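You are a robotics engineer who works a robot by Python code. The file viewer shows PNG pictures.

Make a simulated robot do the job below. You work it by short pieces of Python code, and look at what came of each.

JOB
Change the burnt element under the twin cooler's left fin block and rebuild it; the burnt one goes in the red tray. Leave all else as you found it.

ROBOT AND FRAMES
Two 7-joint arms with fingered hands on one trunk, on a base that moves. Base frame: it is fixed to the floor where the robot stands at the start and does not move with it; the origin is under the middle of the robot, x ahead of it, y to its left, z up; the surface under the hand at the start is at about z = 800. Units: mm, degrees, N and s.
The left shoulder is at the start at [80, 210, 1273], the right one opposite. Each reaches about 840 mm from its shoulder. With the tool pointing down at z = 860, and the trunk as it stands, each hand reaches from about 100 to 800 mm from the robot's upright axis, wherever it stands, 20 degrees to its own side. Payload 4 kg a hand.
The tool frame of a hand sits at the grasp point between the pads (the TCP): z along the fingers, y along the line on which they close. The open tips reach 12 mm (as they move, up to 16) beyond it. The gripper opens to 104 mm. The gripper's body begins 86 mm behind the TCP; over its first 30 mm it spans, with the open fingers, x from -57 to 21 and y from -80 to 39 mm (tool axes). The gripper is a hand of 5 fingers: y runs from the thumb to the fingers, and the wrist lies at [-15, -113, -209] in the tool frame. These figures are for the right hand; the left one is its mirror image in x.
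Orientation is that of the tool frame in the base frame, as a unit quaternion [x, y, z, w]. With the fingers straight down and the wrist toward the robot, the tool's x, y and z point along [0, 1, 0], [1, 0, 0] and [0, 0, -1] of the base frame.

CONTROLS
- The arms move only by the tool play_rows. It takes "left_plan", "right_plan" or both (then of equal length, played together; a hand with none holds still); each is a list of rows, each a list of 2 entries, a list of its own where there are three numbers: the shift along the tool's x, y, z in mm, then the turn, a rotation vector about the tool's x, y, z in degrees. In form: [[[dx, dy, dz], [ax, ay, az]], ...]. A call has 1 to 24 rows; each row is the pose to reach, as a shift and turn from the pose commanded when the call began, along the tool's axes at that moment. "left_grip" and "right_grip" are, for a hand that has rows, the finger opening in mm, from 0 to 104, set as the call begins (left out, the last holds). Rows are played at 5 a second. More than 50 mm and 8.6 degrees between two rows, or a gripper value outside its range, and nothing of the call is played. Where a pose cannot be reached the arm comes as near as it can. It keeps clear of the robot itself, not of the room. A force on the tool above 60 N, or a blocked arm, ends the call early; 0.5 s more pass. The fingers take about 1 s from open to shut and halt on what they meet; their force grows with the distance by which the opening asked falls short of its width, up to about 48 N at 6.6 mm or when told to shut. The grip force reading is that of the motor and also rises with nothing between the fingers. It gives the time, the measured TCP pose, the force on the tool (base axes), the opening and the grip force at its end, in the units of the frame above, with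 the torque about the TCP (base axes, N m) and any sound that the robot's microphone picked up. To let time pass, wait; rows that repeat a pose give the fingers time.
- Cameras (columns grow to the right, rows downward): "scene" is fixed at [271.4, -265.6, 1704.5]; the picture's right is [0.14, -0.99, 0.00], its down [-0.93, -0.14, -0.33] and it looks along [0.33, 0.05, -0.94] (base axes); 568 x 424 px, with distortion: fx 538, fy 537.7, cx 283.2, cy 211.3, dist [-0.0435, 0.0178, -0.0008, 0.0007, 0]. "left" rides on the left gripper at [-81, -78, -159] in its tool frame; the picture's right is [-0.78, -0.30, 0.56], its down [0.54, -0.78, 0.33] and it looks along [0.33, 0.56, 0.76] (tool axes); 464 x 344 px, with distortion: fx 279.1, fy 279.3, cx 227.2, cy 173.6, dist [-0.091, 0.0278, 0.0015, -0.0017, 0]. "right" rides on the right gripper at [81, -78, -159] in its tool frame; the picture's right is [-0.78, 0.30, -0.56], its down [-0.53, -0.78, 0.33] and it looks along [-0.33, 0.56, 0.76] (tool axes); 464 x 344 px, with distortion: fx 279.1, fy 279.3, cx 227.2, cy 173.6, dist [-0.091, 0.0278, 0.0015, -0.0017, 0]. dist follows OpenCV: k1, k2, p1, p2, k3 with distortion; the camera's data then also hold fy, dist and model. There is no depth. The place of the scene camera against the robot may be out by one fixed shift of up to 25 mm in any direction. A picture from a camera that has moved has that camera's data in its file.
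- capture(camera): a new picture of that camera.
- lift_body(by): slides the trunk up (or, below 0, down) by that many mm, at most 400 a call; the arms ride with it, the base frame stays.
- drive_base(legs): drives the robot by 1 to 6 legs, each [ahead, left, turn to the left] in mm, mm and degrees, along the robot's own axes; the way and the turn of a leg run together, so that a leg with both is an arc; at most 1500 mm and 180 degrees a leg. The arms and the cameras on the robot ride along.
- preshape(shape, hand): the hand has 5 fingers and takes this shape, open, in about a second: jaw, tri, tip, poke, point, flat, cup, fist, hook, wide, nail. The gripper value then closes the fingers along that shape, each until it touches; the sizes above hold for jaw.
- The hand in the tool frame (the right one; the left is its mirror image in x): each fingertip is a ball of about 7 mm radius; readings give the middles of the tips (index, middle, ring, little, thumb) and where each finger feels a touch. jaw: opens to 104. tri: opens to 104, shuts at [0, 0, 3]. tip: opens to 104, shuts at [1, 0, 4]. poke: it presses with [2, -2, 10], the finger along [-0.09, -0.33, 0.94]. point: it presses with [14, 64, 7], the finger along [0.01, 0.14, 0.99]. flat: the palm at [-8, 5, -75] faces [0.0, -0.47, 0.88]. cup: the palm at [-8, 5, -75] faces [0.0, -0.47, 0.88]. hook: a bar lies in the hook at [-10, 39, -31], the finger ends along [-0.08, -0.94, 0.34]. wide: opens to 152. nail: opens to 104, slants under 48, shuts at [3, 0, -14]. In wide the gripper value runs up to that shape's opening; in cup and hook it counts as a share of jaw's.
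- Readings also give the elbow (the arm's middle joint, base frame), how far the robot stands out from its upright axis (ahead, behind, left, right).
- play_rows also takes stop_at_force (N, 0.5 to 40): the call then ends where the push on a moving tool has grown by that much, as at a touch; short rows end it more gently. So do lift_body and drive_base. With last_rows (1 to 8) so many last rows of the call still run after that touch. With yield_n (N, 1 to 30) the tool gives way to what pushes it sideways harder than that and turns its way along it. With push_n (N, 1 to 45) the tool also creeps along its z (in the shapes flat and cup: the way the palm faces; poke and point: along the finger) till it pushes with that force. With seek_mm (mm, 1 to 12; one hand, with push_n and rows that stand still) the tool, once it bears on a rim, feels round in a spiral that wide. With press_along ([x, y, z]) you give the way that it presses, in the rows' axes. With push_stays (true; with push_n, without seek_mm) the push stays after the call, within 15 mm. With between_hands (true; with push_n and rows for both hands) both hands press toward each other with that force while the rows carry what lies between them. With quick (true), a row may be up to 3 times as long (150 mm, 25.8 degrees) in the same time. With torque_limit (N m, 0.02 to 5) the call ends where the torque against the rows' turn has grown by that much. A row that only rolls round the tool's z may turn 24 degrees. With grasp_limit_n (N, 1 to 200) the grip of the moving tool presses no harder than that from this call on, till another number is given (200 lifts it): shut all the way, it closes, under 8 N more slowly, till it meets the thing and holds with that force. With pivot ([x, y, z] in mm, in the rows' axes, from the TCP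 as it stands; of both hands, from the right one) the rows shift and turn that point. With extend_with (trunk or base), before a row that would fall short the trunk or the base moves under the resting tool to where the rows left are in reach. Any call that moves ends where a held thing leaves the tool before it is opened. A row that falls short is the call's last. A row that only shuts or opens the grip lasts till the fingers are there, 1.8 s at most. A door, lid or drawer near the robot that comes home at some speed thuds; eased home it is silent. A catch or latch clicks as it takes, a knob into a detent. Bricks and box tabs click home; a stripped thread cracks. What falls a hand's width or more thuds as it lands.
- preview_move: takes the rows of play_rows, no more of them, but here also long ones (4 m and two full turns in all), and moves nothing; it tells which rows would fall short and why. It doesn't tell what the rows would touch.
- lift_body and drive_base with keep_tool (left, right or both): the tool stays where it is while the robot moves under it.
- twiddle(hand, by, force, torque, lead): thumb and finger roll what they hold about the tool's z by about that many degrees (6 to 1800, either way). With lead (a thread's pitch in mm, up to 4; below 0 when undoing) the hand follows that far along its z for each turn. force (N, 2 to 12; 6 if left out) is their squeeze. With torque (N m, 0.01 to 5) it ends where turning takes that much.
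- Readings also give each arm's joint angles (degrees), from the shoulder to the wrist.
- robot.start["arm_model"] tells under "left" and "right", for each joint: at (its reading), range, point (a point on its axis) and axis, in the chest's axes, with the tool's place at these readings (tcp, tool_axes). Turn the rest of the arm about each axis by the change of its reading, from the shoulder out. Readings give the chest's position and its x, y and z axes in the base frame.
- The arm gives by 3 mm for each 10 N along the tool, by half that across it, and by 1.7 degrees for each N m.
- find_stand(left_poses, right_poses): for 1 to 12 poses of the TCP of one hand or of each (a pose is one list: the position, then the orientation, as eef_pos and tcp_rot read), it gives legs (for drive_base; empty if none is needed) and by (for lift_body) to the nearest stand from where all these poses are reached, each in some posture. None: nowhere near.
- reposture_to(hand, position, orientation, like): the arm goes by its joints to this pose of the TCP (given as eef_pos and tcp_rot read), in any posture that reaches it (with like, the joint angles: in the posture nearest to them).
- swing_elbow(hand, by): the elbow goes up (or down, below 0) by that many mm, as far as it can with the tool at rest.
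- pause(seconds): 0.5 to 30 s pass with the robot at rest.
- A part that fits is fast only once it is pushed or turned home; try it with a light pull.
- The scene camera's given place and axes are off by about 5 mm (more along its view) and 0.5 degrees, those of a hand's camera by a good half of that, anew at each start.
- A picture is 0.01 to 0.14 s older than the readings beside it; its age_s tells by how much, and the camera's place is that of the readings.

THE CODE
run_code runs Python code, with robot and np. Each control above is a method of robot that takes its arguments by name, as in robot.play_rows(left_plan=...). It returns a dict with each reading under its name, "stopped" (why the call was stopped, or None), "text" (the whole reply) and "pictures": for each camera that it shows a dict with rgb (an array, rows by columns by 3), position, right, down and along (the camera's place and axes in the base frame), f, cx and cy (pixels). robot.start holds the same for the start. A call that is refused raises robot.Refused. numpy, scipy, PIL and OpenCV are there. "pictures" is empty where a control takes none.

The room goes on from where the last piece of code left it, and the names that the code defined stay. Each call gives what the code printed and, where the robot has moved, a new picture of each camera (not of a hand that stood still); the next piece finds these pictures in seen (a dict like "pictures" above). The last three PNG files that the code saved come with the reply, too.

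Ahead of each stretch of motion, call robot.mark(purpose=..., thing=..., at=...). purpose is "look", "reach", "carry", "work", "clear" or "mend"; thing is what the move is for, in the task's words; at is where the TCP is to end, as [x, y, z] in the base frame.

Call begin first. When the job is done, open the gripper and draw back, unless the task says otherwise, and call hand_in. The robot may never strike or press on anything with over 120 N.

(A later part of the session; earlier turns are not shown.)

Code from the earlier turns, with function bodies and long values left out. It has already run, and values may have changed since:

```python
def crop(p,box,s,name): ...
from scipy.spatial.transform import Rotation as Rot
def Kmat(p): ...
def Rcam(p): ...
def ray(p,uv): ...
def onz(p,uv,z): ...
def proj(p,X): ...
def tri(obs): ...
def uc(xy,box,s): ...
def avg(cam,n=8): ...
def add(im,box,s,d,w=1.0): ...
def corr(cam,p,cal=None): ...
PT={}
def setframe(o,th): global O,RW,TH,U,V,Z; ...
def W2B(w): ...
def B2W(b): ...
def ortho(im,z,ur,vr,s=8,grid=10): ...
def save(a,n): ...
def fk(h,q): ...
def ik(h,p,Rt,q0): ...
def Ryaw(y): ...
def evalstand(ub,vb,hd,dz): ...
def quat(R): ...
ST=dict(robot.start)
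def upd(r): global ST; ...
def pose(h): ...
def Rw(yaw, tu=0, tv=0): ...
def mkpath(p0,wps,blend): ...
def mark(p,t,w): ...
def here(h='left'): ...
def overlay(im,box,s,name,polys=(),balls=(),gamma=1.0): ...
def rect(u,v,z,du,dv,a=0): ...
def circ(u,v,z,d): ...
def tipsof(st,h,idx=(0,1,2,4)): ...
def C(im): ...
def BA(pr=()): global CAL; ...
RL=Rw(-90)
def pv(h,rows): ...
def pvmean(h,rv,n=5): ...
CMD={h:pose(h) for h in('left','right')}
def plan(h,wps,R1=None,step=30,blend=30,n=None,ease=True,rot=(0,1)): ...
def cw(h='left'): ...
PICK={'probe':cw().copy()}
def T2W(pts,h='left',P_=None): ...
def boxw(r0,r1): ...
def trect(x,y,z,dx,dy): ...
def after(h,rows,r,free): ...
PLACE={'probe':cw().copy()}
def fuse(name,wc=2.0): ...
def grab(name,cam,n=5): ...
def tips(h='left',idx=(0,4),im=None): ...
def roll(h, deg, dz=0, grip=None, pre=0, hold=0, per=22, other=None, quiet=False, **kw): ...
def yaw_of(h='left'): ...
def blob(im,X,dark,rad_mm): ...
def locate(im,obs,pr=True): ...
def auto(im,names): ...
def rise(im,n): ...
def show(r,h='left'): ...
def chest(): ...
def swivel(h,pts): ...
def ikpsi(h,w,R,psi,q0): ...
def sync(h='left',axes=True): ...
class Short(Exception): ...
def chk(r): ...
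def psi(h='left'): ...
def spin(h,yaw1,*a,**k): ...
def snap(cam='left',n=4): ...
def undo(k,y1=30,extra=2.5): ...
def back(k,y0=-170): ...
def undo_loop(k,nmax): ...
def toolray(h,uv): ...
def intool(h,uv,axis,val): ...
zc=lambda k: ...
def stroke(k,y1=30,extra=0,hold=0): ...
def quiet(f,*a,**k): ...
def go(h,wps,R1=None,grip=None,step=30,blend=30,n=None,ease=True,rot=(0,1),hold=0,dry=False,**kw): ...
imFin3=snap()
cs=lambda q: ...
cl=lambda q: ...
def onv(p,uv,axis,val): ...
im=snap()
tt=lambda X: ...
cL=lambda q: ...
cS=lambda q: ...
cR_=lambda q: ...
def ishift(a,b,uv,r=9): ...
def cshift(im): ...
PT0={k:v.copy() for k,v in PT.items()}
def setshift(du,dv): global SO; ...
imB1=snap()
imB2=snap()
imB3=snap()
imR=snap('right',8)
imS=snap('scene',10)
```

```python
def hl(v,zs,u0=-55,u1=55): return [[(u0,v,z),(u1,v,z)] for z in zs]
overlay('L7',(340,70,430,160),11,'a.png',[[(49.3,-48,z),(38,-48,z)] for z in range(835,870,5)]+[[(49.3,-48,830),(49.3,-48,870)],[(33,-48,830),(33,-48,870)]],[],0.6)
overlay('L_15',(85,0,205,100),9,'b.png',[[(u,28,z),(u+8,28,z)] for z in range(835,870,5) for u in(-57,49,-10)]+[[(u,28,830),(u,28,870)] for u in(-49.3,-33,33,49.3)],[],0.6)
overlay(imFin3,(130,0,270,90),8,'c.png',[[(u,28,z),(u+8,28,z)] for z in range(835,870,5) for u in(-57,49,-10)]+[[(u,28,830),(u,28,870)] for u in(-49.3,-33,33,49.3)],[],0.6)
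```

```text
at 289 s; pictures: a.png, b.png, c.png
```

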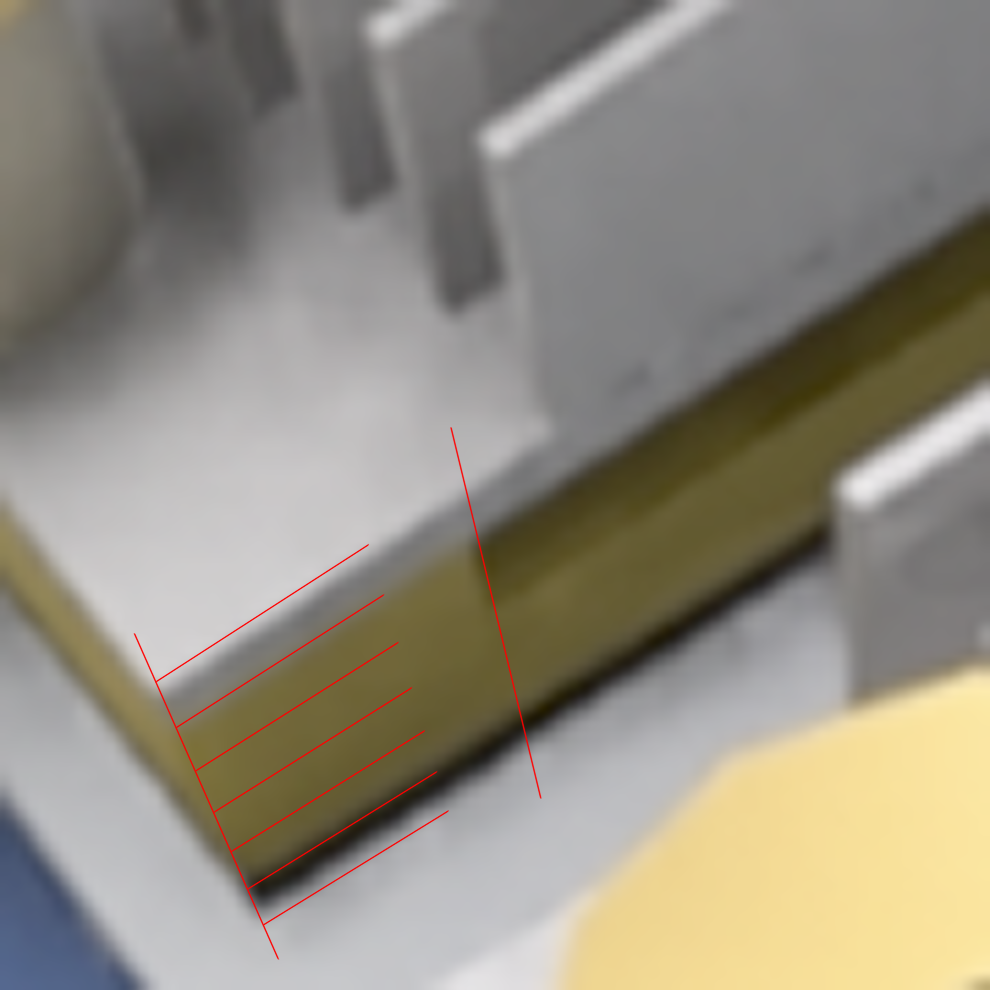

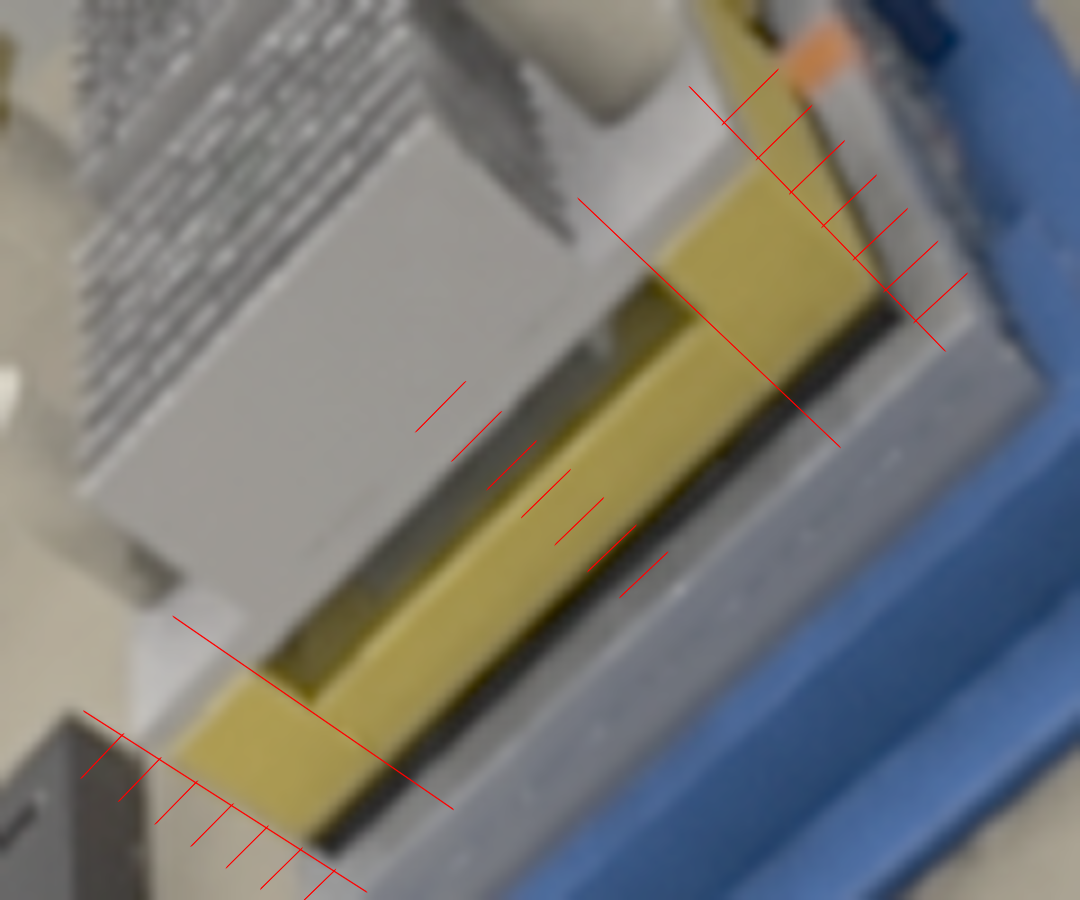

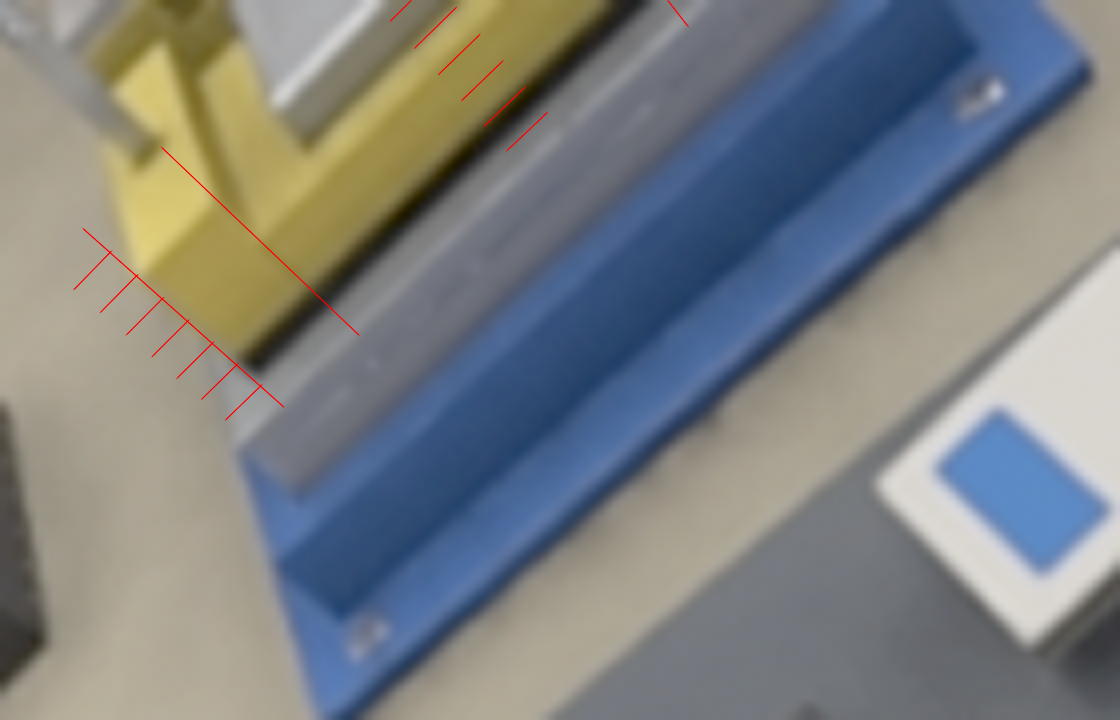

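```python
q0=np.array(ST['left_joint angles']);psi()
for yw,dv in((0,-14),(-180,14)):
    for ps in(60,80,100):
        q=q0;o=[]
        for y in np.linspace(-90,yw,4): q=ikpsi('left',(0,dv,930),Rw(y),ps,q)[0]
        for w in((0,dv,857),(0,dv,935),(38.5,162+dv,935),(38.5,162+dv,828),(-43,141,935),(-43,141,812),(0,dv,833)):
            q,e,m,j,el=ikpsi('left',w,Rw(yw),ps,q);o.append('%d(%d) j4=%d'%(m,j,q[3]))
        print(yw,ps,o)
sync('left')
for yw,dv in((0,-14),(-180,14)):
    R0_=CMD['left'][1];p0=CMD['left'][0];rows=[]
    for w,y in(((0,0,925),-90),((0,dv,930),(yw-90)/2),((0,dv,930),yw),((0,dv,857),yw),((0,dv,935),yw),((38.5,162+dv,925),yw),((38.5,162+dv,828),yw)):
        rows.append([list(R0_.T@(W2B(w)-p0)),list(np.degrees(Rot.from_matrix(R0_.T@Rw(y)).as_rotvec()))])
    print(yw,robot.preview_move(left_plan=rows)['text'][:300])
```

```text
psi 75 [34.1, 68.3, -92.6, 95.2, 88.1, -57.6, -34.4] elbow [-115.  385. 1083.] chest z 1192.1
0 60 ['19(6) j4=105', '8(6) j4=110', '24(6) j4=119', '35(4) j4=111', '11(4) j4=135', '23(3) j4=122', '23(6) j4=103']
0 80 ['26(6) j4=105', '17(6) j4=110', '27(4) j4=119', '35(3) j4=111', '11(4) j4=135', '20(3) j4=122', '28(6) j4=103']
0 100 ['33(3) j4=105', '29(6) j4=110', '27(4) j4=119', '26(3) j4=111', '11(4) j4=135', '14(3) j4=122', '30(3) j4=103']
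-180 60 ['1(6) j4=56', '-5(6) j4=60', '-14(6) j4=63', '-4(6) j4=55', '-10(6) j4=84', '0(6) j4=76', '3(6) j4=53']
-180 80 ['10(6) j4=56', '4(6) j4=60', '-4(6) j4=63', '5(6) j4=55', '2(6) j4=84', '12(6) j4=76', '12(6) j4=53']
-180 100 ['19(6) j4=56', '13(6) j4=60', '5(6) j4=63', '14(6) j4=55', '14(6) j4=84', '24(6) j4=76', '20(6) j4=53']
sync left [ -0.82  -0.61 877.  ] yaw -89.91 tilt [0. 0.] vs tracked [-0.82 -0.81  1.4 ] vs meas [-0.16 -0.49  0.9 ]
0 every row is in reach
left fingertips at the last pose, as now bent (base frame): [[607.0, -37.0, 824.0], [604.0, -24.0, 875.0], [607.0, -8.0, 884.0], [609.0, 2.0, 890.0], [598.0, -31.0, 824.0]]
-180 every row is in reach
left fingertips at the last pose, as now bent (base frame): [[612.0, -5.0, 824.0], [615.0, -18.0, 875.0], [613.0, -34.0, 884.0], [610.0, -44.0, 890.0], [621.0, -11.0, 824.0]]
at 291 s; pictures: scene
```

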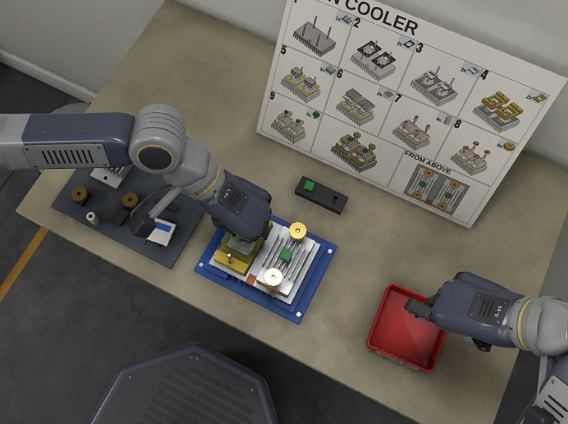

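```python
mark('mend','yellow frame (taken first, to free the block)',(-0.3,-14.3,857))
r=go('left',[(-0.5,-0.6,915),(-0.3,-14.3,925)],Rw(0),blend=10,rot=(0.45,1),n=24);psi()
r=upd(robot.preshape(shape='tri',hand='left'));show(r);print(ST['left_fingertips'])
r=go('left',[(-0.3,-14.3,912)],grip=104,step=7);print(ST['left_fingertips'])
im=snap();auto(im,['scrFL','scrBL','nutFR','nutBR','scrFR','scrBR'])
overlay(im,(130,90,400,344),4,'a.png',[rect(*SO,859.5,98.6,56),circ(SO[0]-41,SO[1],900.5,5),circ(SO[0]+41.1,SO[1]+.3,900.5,5)],tips(idx=(0,1,4)),0.7)
```

```text
Traceback (most recent call last):
  File "code78", line 3, in <module>
    r=go('left',[(-0.5,-0.6,915),(-0.3,-14.3,925)],Rw(0),blend=10,rot=(0.45,1),n=24);psi()
  File "code50", line 8, in go
    r=_go(h,wps,R1,grip,step,blend,n,ease,rot,hold,**kw);chk(r)
  File "code18", line 31, in go
    r=upd(robot.play_rows(**a,**kw));show(r,h);LOG.append(r['text'])
          ~~~~~~~~~~~~~~~^^^^^^^^^^
Refused: row 13 steps farther than a row can; nothing moved
at 291 s; pictures: scene
```

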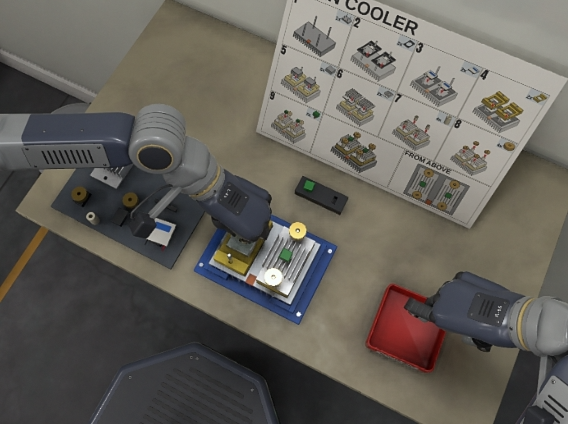

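```python
r=go('left',[(-0.5,-0.6,915),(-0.3,-14.3,925)],Rw(0),blend=10,rot=(0.4,1),n=19,ease=False);psi()
r=upd(robot.preshape(shape='tri',hand='left'));show(r);print(ST['left_fingertips'])
r=go('left',[(-0.3,-14.3,912)],grip=104,step=7);print(ST['left_fingertips'])
im=snap();auto(im,['scrFL','scrBL','nutFR','nutBR','scrFR','scrBR'])
overlay(im,(130,90,400,344),4,'a.png',[rect(*SO,859.5,98.6,56),circ(SO[0]-41,SO[1],900.5,5),circ(SO[0]+41.1,SO[1]+.3,900.5,5)],tips(idx=(0,1,4)),0.7)
```

```text
left W [ -0.2 -15.3 926.3] yaw -0.1 tilt [0. 0.] F [-0.3  0.5  0.5]  T [-0.03 -0.01 -0.01] gap 0.0 gf 8.8 t 297.5
   meas-cmd [ 0.11 -0.97  1.3 ] [ 0.    0.   -0.06] cmd [ -0.3 -14.3 925. ]
   psi 68 [12.4, 65.8, -86.4, 111.0, 30.2, -102.3, 87.1] elbow [ -73.  290. 1068.] chest z 1191.9
left W [ -1.  -15.  925.7] yaw 0.1 tilt [0. 0.] F [ 0.4  0.1 -0.1]  T [-0.01 -0.   -0.01] gap 95.7 gf 0.2 t 298.4
[[-8.4, 55.1, 3.7], [8.6, 55.3, 4.4], [24.4, -7.3, -55.8], [37.6, -7.8, -61.8], [-0.2, -57.6, 1.5]]
left W [ -0.4 -14.7 912.7] yaw 0.1 tilt [0. 0.] F [ 0.1  0.3 -0.4]  T [-0.02  0.03 -0.02] gap 97.3 gf 0.1 t 299.5
   meas-cmd [-0.08 -0.4   0.7 ] [0.  0.  0.1] cmd [ -0.3 -14.3 912. ]
[[-8.8, 57.6, 3.2], [8.1, 58.9, 4.1], [24.4, -7.3, -55.8], [37.6, -7.8, -61.8], [-0.1, -60.4, 0.5]]
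5 features
L_49 located TCP [  0.82 -15.14 911.78] shift [ 0.53 -0.26 -0.72] res [ 2.1 -0.5  0.4  3.5 -0.5 -0.7 -0.3  1.1  0.  -0.2]
at 300 s; pictures: scene, left, a.png
```

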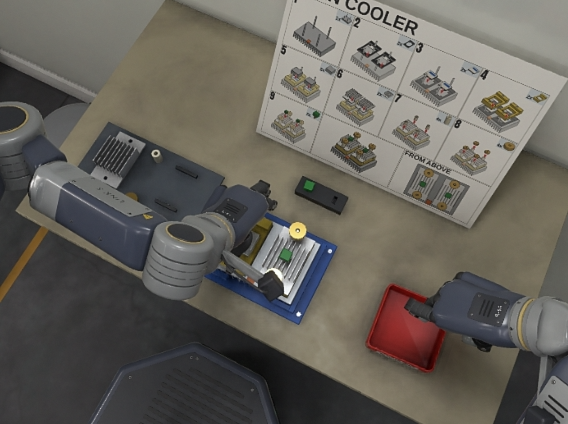

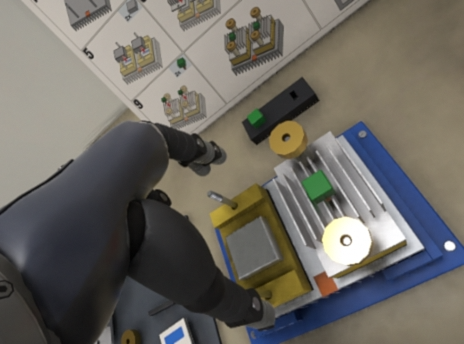

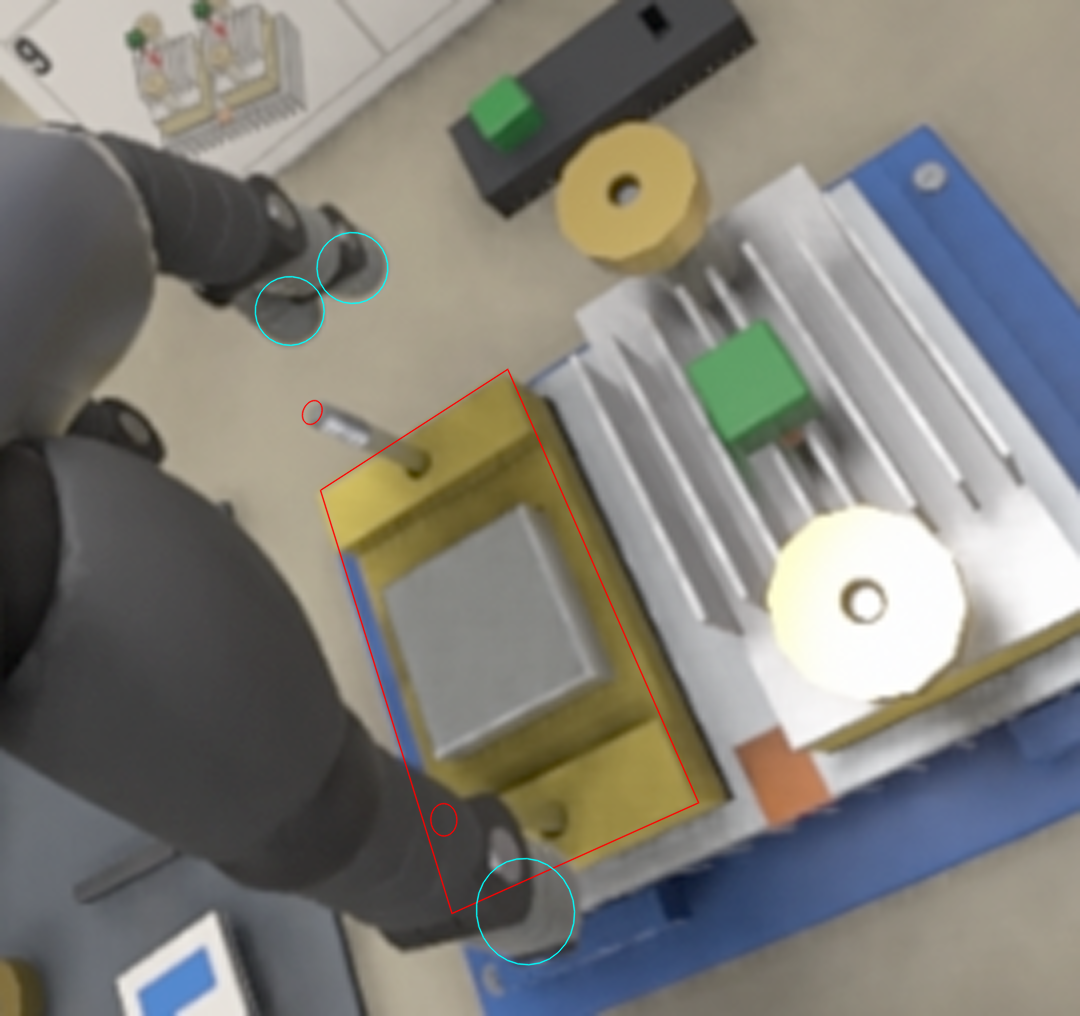

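```python
print([intool('left',uc(q,(130,90),4),0,0).round(0) for q in((525,910),(470,880),(400,835),(320,790),(250,730))])
r=go('left',[(0.5,-16.5,900),(0.5,-16.5,856)],step=4,ease=False,blend=2,stop_at_force=2.5);print(ST['left_fingertips'])
im=snap()
overlay(im,(130,90,400,344),4,'a.png',[rect(*SO,859.5,98.6,56),circ(SO[0]-41,SO[1],900.5,5),circ(SO[0]+41.1,SO[1]+.3,900.5,5)],tips(idx=(0,1,4)),0.7)
```

```text
[array([  0., -61.,  -1.]), array([  0., -56., -14.]), array([  0., -50., -28.]), array([  0., -44., -42.]), array([  0., -37., -53.])]
left W [  0.1 -17.3 855.9] yaw -0.1 tilt [0. 0.] F [-0.3 -0.5  0. ]  T [ 0.02 -0.03  0.  ] gap 97.3 gf 0.3 t 305.3
   meas-cmd [-0.43 -0.79 -0.1 ] [ 0.    0.   -0.06] cmd [  0.5 -16.5 856. ]
[[-8.8, 57.6, 3.2], [8.1, 58.9, 4.1], [24.4, -7.3, -55.8], [37.6, -7.8, -61.8], [-0.1, -60.4, 0.5]]
at 306 s; pictures: scene, left, a.png
```

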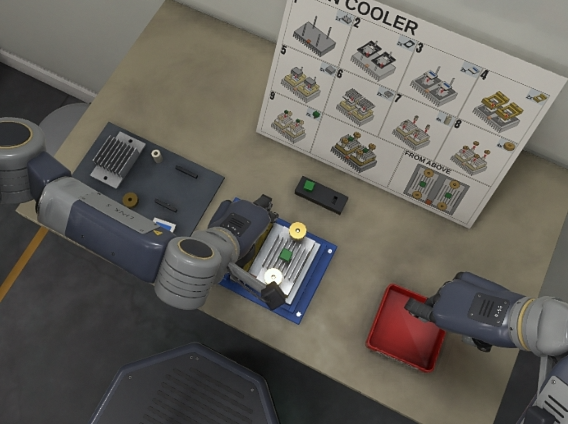

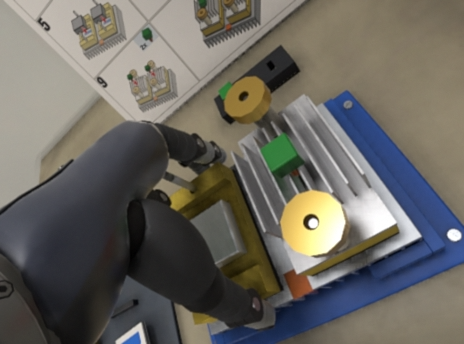

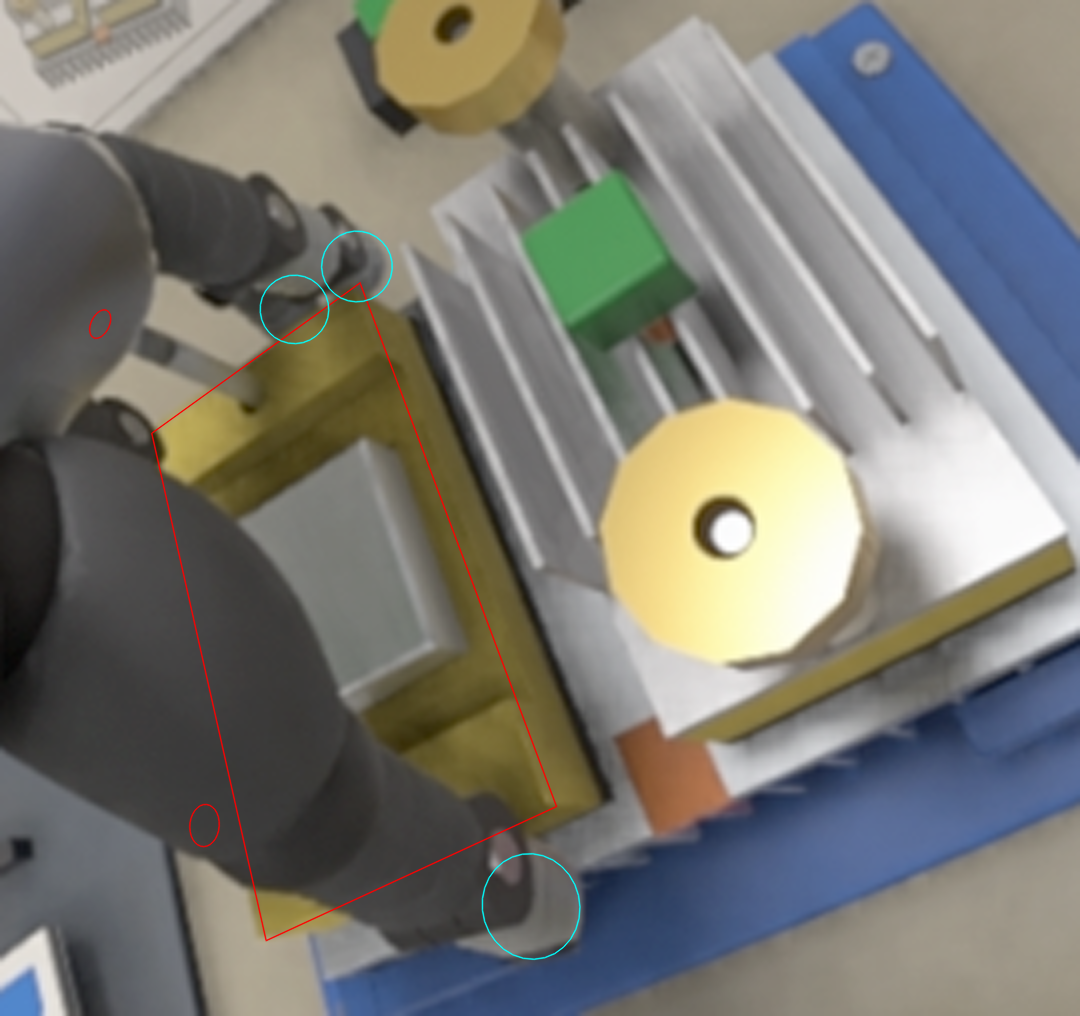

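```python
imFr0=im
r=go('left',[cw()],grip=0,n=1,hold=2,grasp_limit_n=8);print(ST['left_fingertips'])
PICK['frame']=cw().copy();imFr1=snap()
mark('carry','yellow frame to the mat',(38.5,146,828))
r=go('left',[cw()+[0,0,12]],step=4,ease=False,hold=2,stop_at_force=5)
imFr2=snap()
save(np.hstack([overlay(k,(150,135,300,340),5,None,[],[],0.7) for k in(imFr1,imFr2)]),'a.png')
```

```text
left W [ -0.  -17.3 856.2] yaw 0.0 tilt [-0.1 -0.1] F [-1.5  0.2  0.2] Fm [-1.1  0.1  0.2] T [ 0.03 -0.01  0.04] gap 91.0 gf 8.1 t 309.1
   | left_touch: [[-8.5, 48.8, -6.2], [8.8, 49.1, 4.0], -, -, [0.1, -48.7, -4.0]]
   meas-cmd [-0.53 -0.82  0.2 ] [-0.09  0.07  0.01] cmd [  0.5 -16.5 856. ]
[[-8.7, 55.4, 3.9], [8.9, 55.1, 4.1], [23.6, -6.4, -63.3], [35.9, -6.7, -68.0], [0.3, -54.0, 2.2]]
left W [ -0.2 -17.2 868.9] yaw 0.0 tilt [-0.1 -0.1] F [-0.6 -0.2 -1. ] Fm [-1.4  0.2 -0.1] T [-0.04  0.01  0.04] gap 90.7 gf 8.3 t 310.4
   | left_touch: [[-9.2, 50.5, -4.5], [7.7, 50.5, 3.4], -, -, [-1.4, -47.6, -3.6]]
   meas-cmd [-0.68 -0.67  0.9 ] [-0.09  0.07  0.01] cmd [  0.5 -16.5 868. ]
at 310 s; pictures: scene, left, a.png
```

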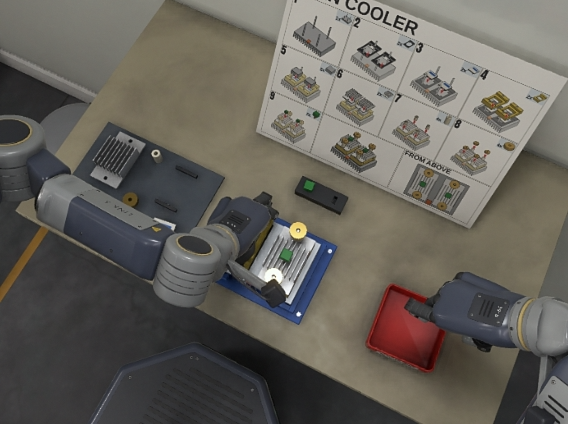

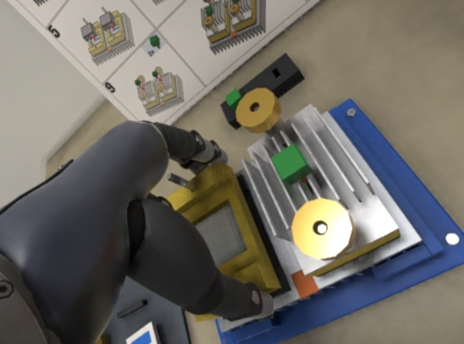

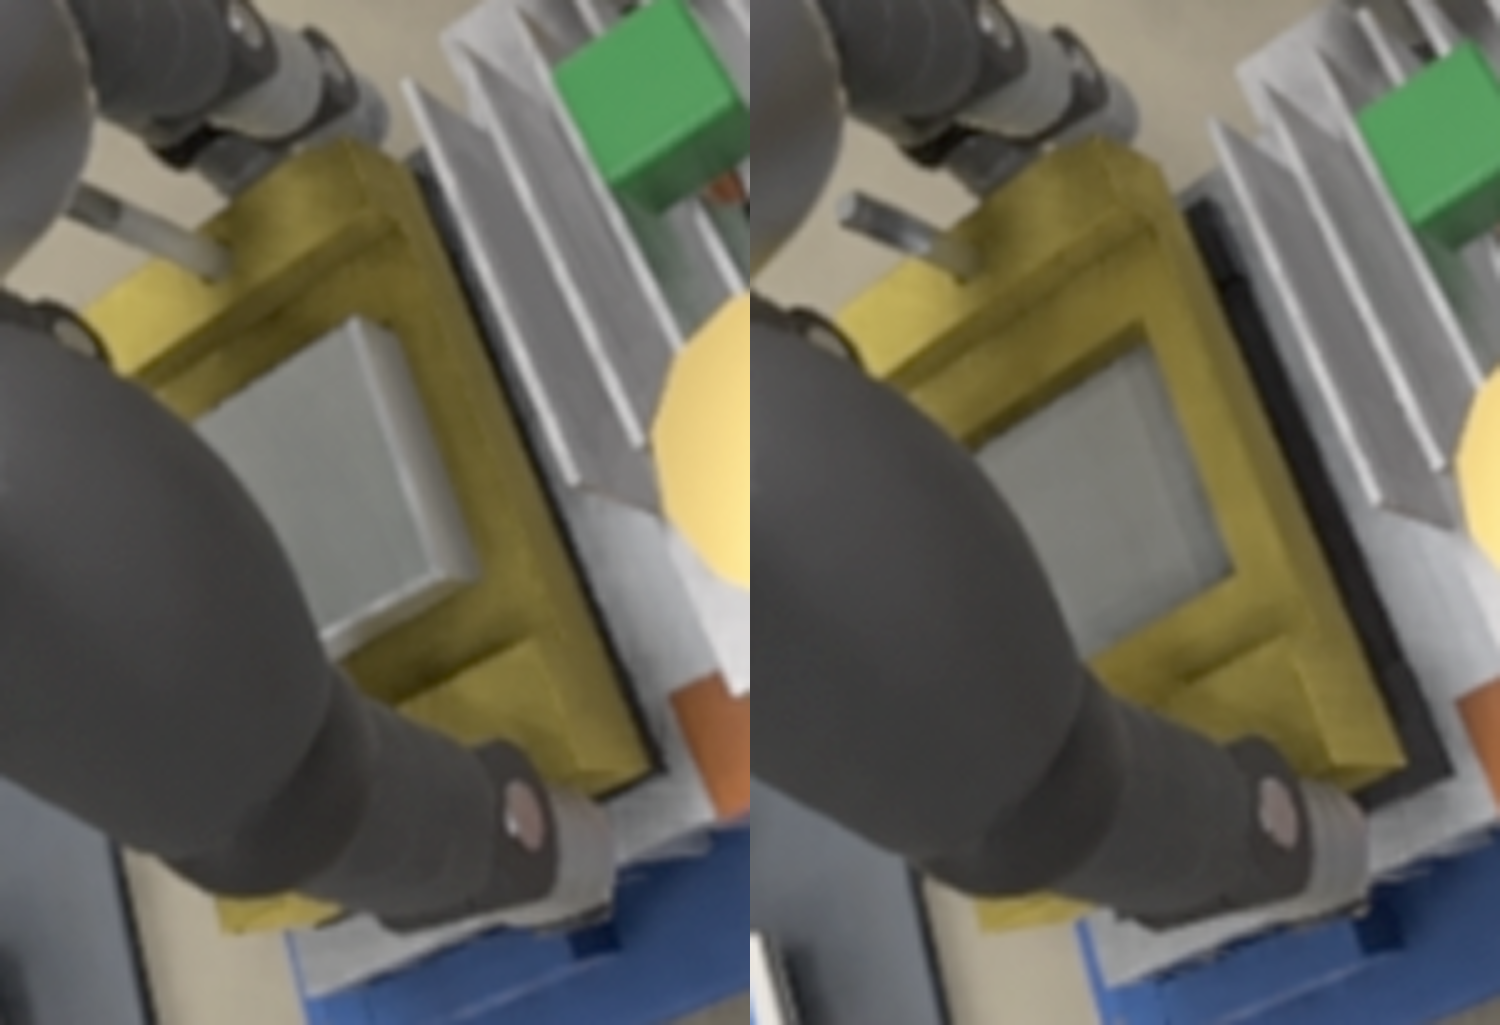

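```python
r=go('left',[(-0.1,-16.5,872),(-0.1,-16.5,928)],step=7,blend=1,ease=False,stop_at_force=5)
imFr3=snap()
assert r['stopped'] is None
mark('carry','yellow frame to the mat',(48,145.5,828))
r=go('left',[(46,130,922),(48,145.5,838)],Rw(0),blend=45);psi()
r=go('left',[(48,145.5,823)],step=3,ease=False,stop_at_force=2.5)
imFr4=snap();s=snap('scene');SC3=s
save(np.hstack([overlay(k,(150,135,300,340),4,None,[],[],0.7) for k in(imFr3,imFr4)]),'a.png')
overlay(s,(195,190,330,315),8,'b.png',[],[],0.6)
overlay(imFr4,(290,0,464,200),6,'c.png',[],[],0.6)
```

```text
left W [  0.4 -16.3 927.2] yaw 0.0 tilt [0. 0.] F [-0.1 -2.2 -0.4]  T [-0.01 -0.01 -0.02] gap 91.3 gf 7.8 t 313.3
   | left_touch: [[-9.0, 50.6, -4.2], [8.1, 50.1, 4.0], -, -, [-0.4, -47.5, -3.8]]
   meas-cmd [ 0.48  0.16 -0.8 ] [0.   0.   0.01] cmd [ -0.1 -16.5 928. ]
left W [ 48.5 145.3 838.8] yaw -0.1 tilt [-0.1 -0.1] F [ 0.1 -0.7 -0.7]  T [-0.02  0.    0.03] gap 91.3 gf 8.2 t 315.8
   | left_touch: [[-8.7, 50.6, -4.8], [8.8, 49.8, 3.8], -, -, [0.2, -47.9, -4.4]]
   meas-cmd [ 0.51 -0.16  0.8 ] [-0.09  0.07 -0.06] cmd [ 48.  145.5 838. ]
   psi 70 [53.4, 59.4, -104.8, 110.9, 22.5, -72.3, 67.5] elbow [-197.  432. 1044.] chest z 1192.9
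left W [ 48.  145.8 827.6] yaw 0.0 tilt [ 0.1 -0.1] F [0.4 0.4 0.9]  T [ 0.01 -0.02 -0.02] gap 91.3 gf 8.3 t 317.5
   | left_touch: [[-8.9, 50.0, -4.2], [9.2, 50.1, 4.0], -, -, [-0.2, -48.1, -3.9]]
   | stopped in row 6 (left hand): the force on the tool changed by as much as was asked; the commanded pose now lies on the row's line, as far along as the tool got
   meas-cmd [ 0.03  0.31 -0.  ] [-0.07 -0.09  0.01] cmd [ 48.  145.5 827.6]
at 317 s; pictures: scene, left, a.png, b.png, c.png
```

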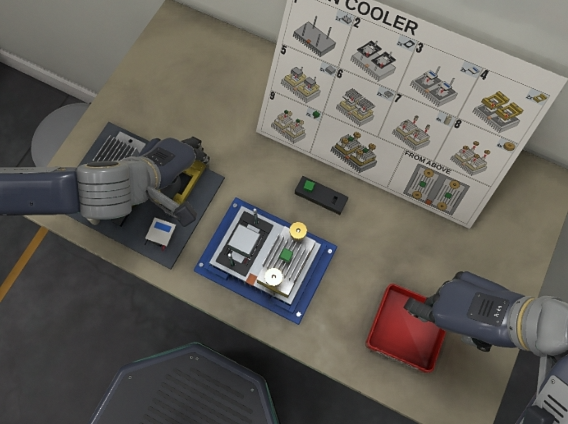

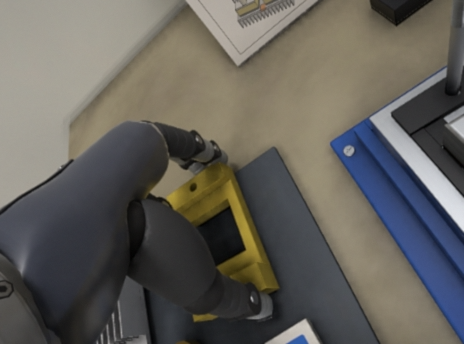

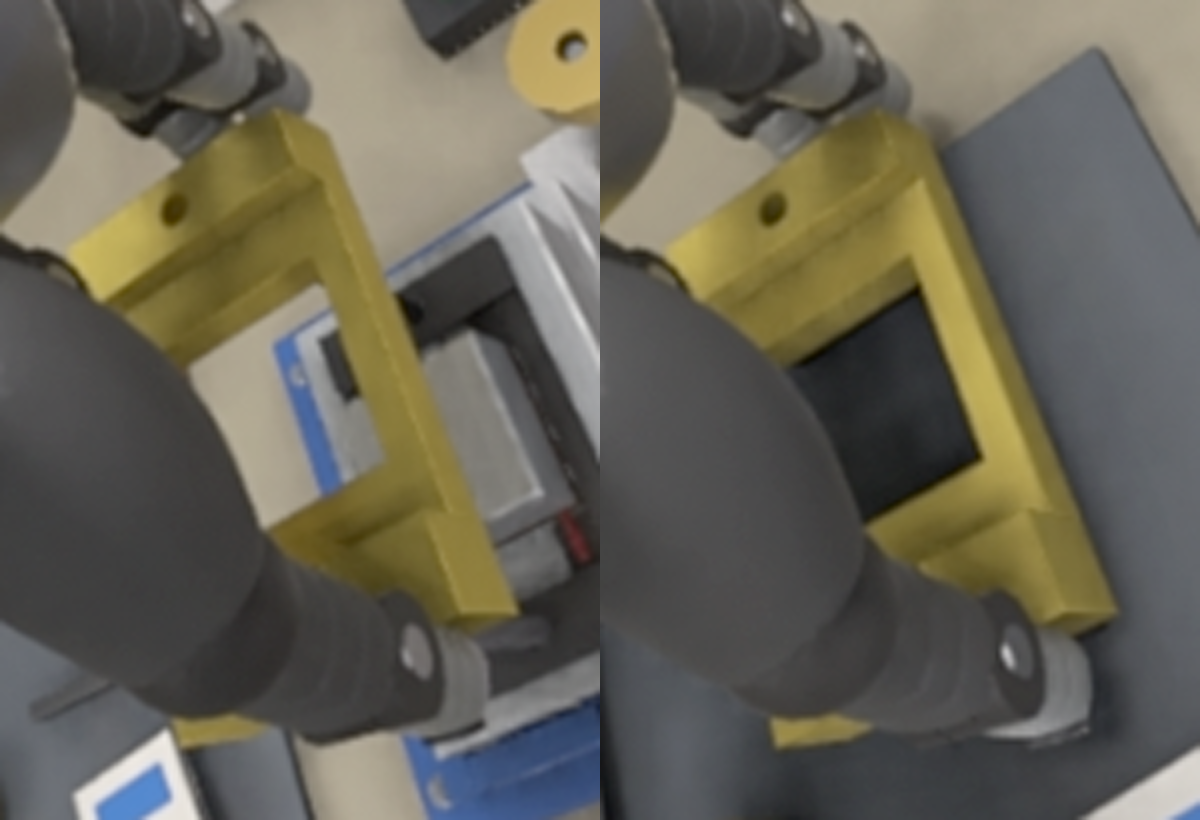

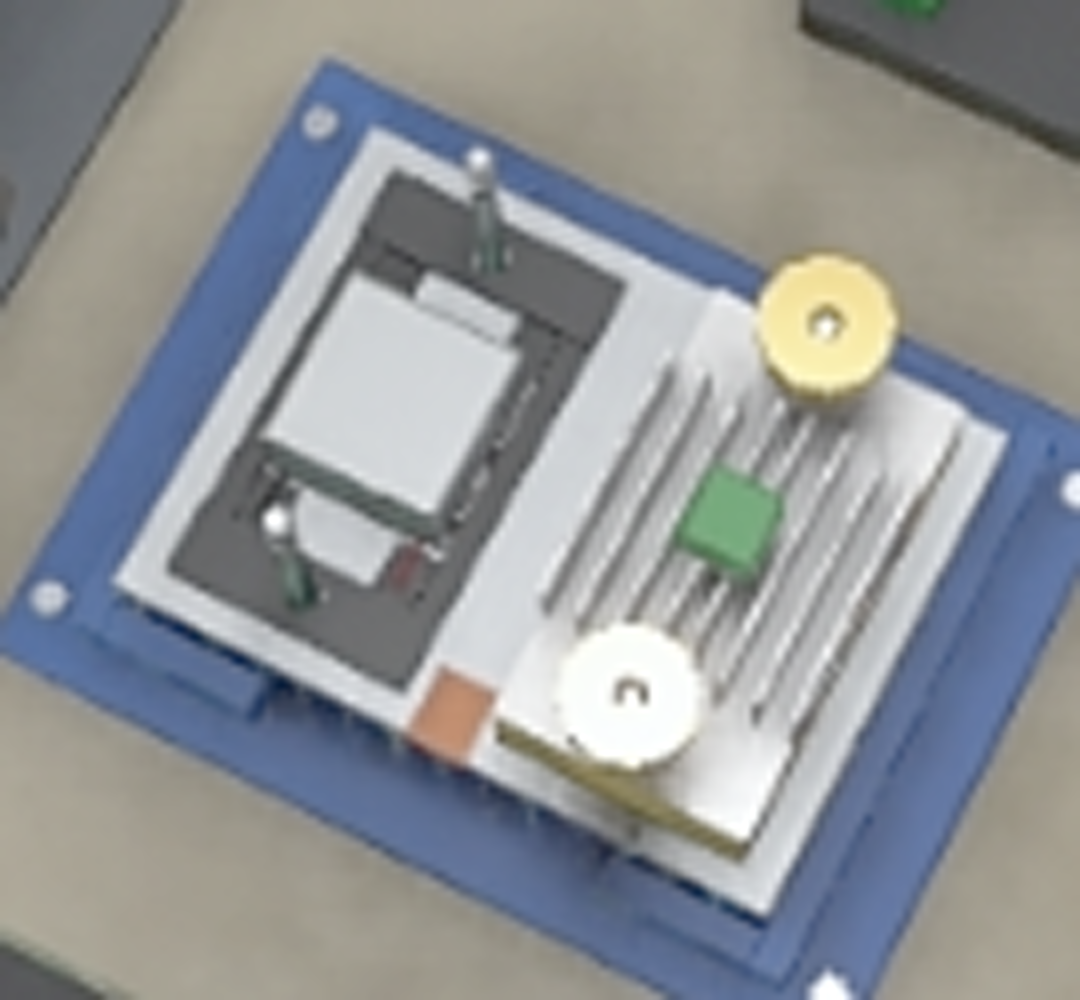

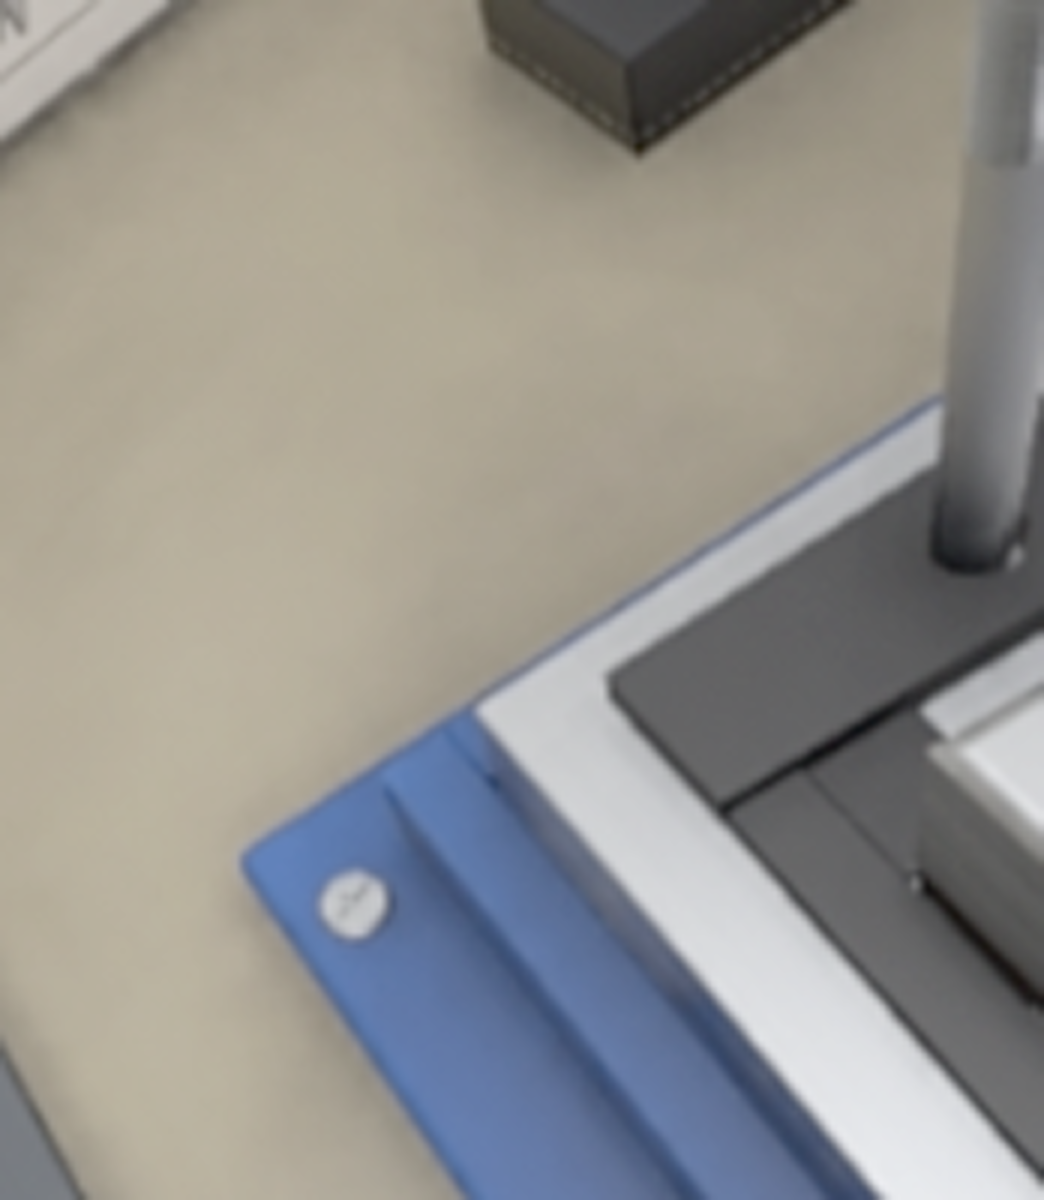

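```python
PLACE['frame']=cw().copy()
mark('clear','yellow frame',cw()+[0,0,40])
r=go('left',[cw()+[0,0,0.2]],grip=104,n=1)
imFr5=snap()
r=go('left',[(48,145.5,872)],step=20)
r=upd(robot.preshape(shape='tip',hand='left'))
mark('reach','metal block on the element',(-0.3,1,858))
r=go('left',[(40,125,935),(0,10,935),(-0.3,1.2,900)],RL,grip=45,blend=[30,18],rot=(0.05,0.85));psi();print(ST['left_fingertips'])
imB4=snap();auto(imB4,['scrFL','scrBL','nutFR'])
overlay(imB4,(190,140,370,320),6,'a.png',[rect(*SO,860,40,40)],tips(),0.55)
s=snap('scene');overlay(s,(80,120,230,260),6,'b.png',[],[],0.7)
```

```text
left W [ 47.6 145.8 828.1] yaw 0.0 tilt [-0.1 -0.1] F [ 0.1 -0.5 -0.3]  T [0.02 0.04 0.02] gap 104.1 gf 0.0 t 319.0
   meas-cmd [-0.38  0.28  0.3 ] [-0.09  0.07  0.01] cmd [ 48.  145.5 827.8]
left W [ 49.  143.7 871.8] yaw 0.0 tilt [-0.1 -0.1] F [ 0.2  0.4 -0.8]  T [ 0.    0.   -0.02] gap 98.3 gf 0.1 t 320.1
   meas-cmd [ 0.96 -1.81 -0.2 ] [-0.09  0.07  0.01] cmd [ 48.  145.5 872. ]
left W [ -0.8   2.2 900.4] yaw -90.0 tilt [-0.3 -0.1] F [-0.5 -0.4  0.2]  T [ 0.03 -0.04 -0.02] gap 44.9 gf 0.1 t 325.3
   meas-cmd [-0.49  0.95  0.4 ] [-0.06  0.34  0.01] cmd [ -0.3   1.2 900. ]
   psi 77 [34.2, 71.7, -90.9, 96.7, 91.1, -59.1, -33.1] elbow [-111.  389. 1099.] chest z 1191.4
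[[-0.6, 29.3, 3.7], [9.7, -4.3, -47.2], [25.4, -6.9, -55.3], [35.7, -7.5, -62.6], [0.4, -30.9, 3.1]]
3 features
L_57 located TCP [ -1.51   1.87 901.24] shift [-0.98  0.31  1.28] res [-0.   0.2 -0.1  0.1  0.1 -0.5]
at 325 s; pictures: scene, left, a.png, b.png
```

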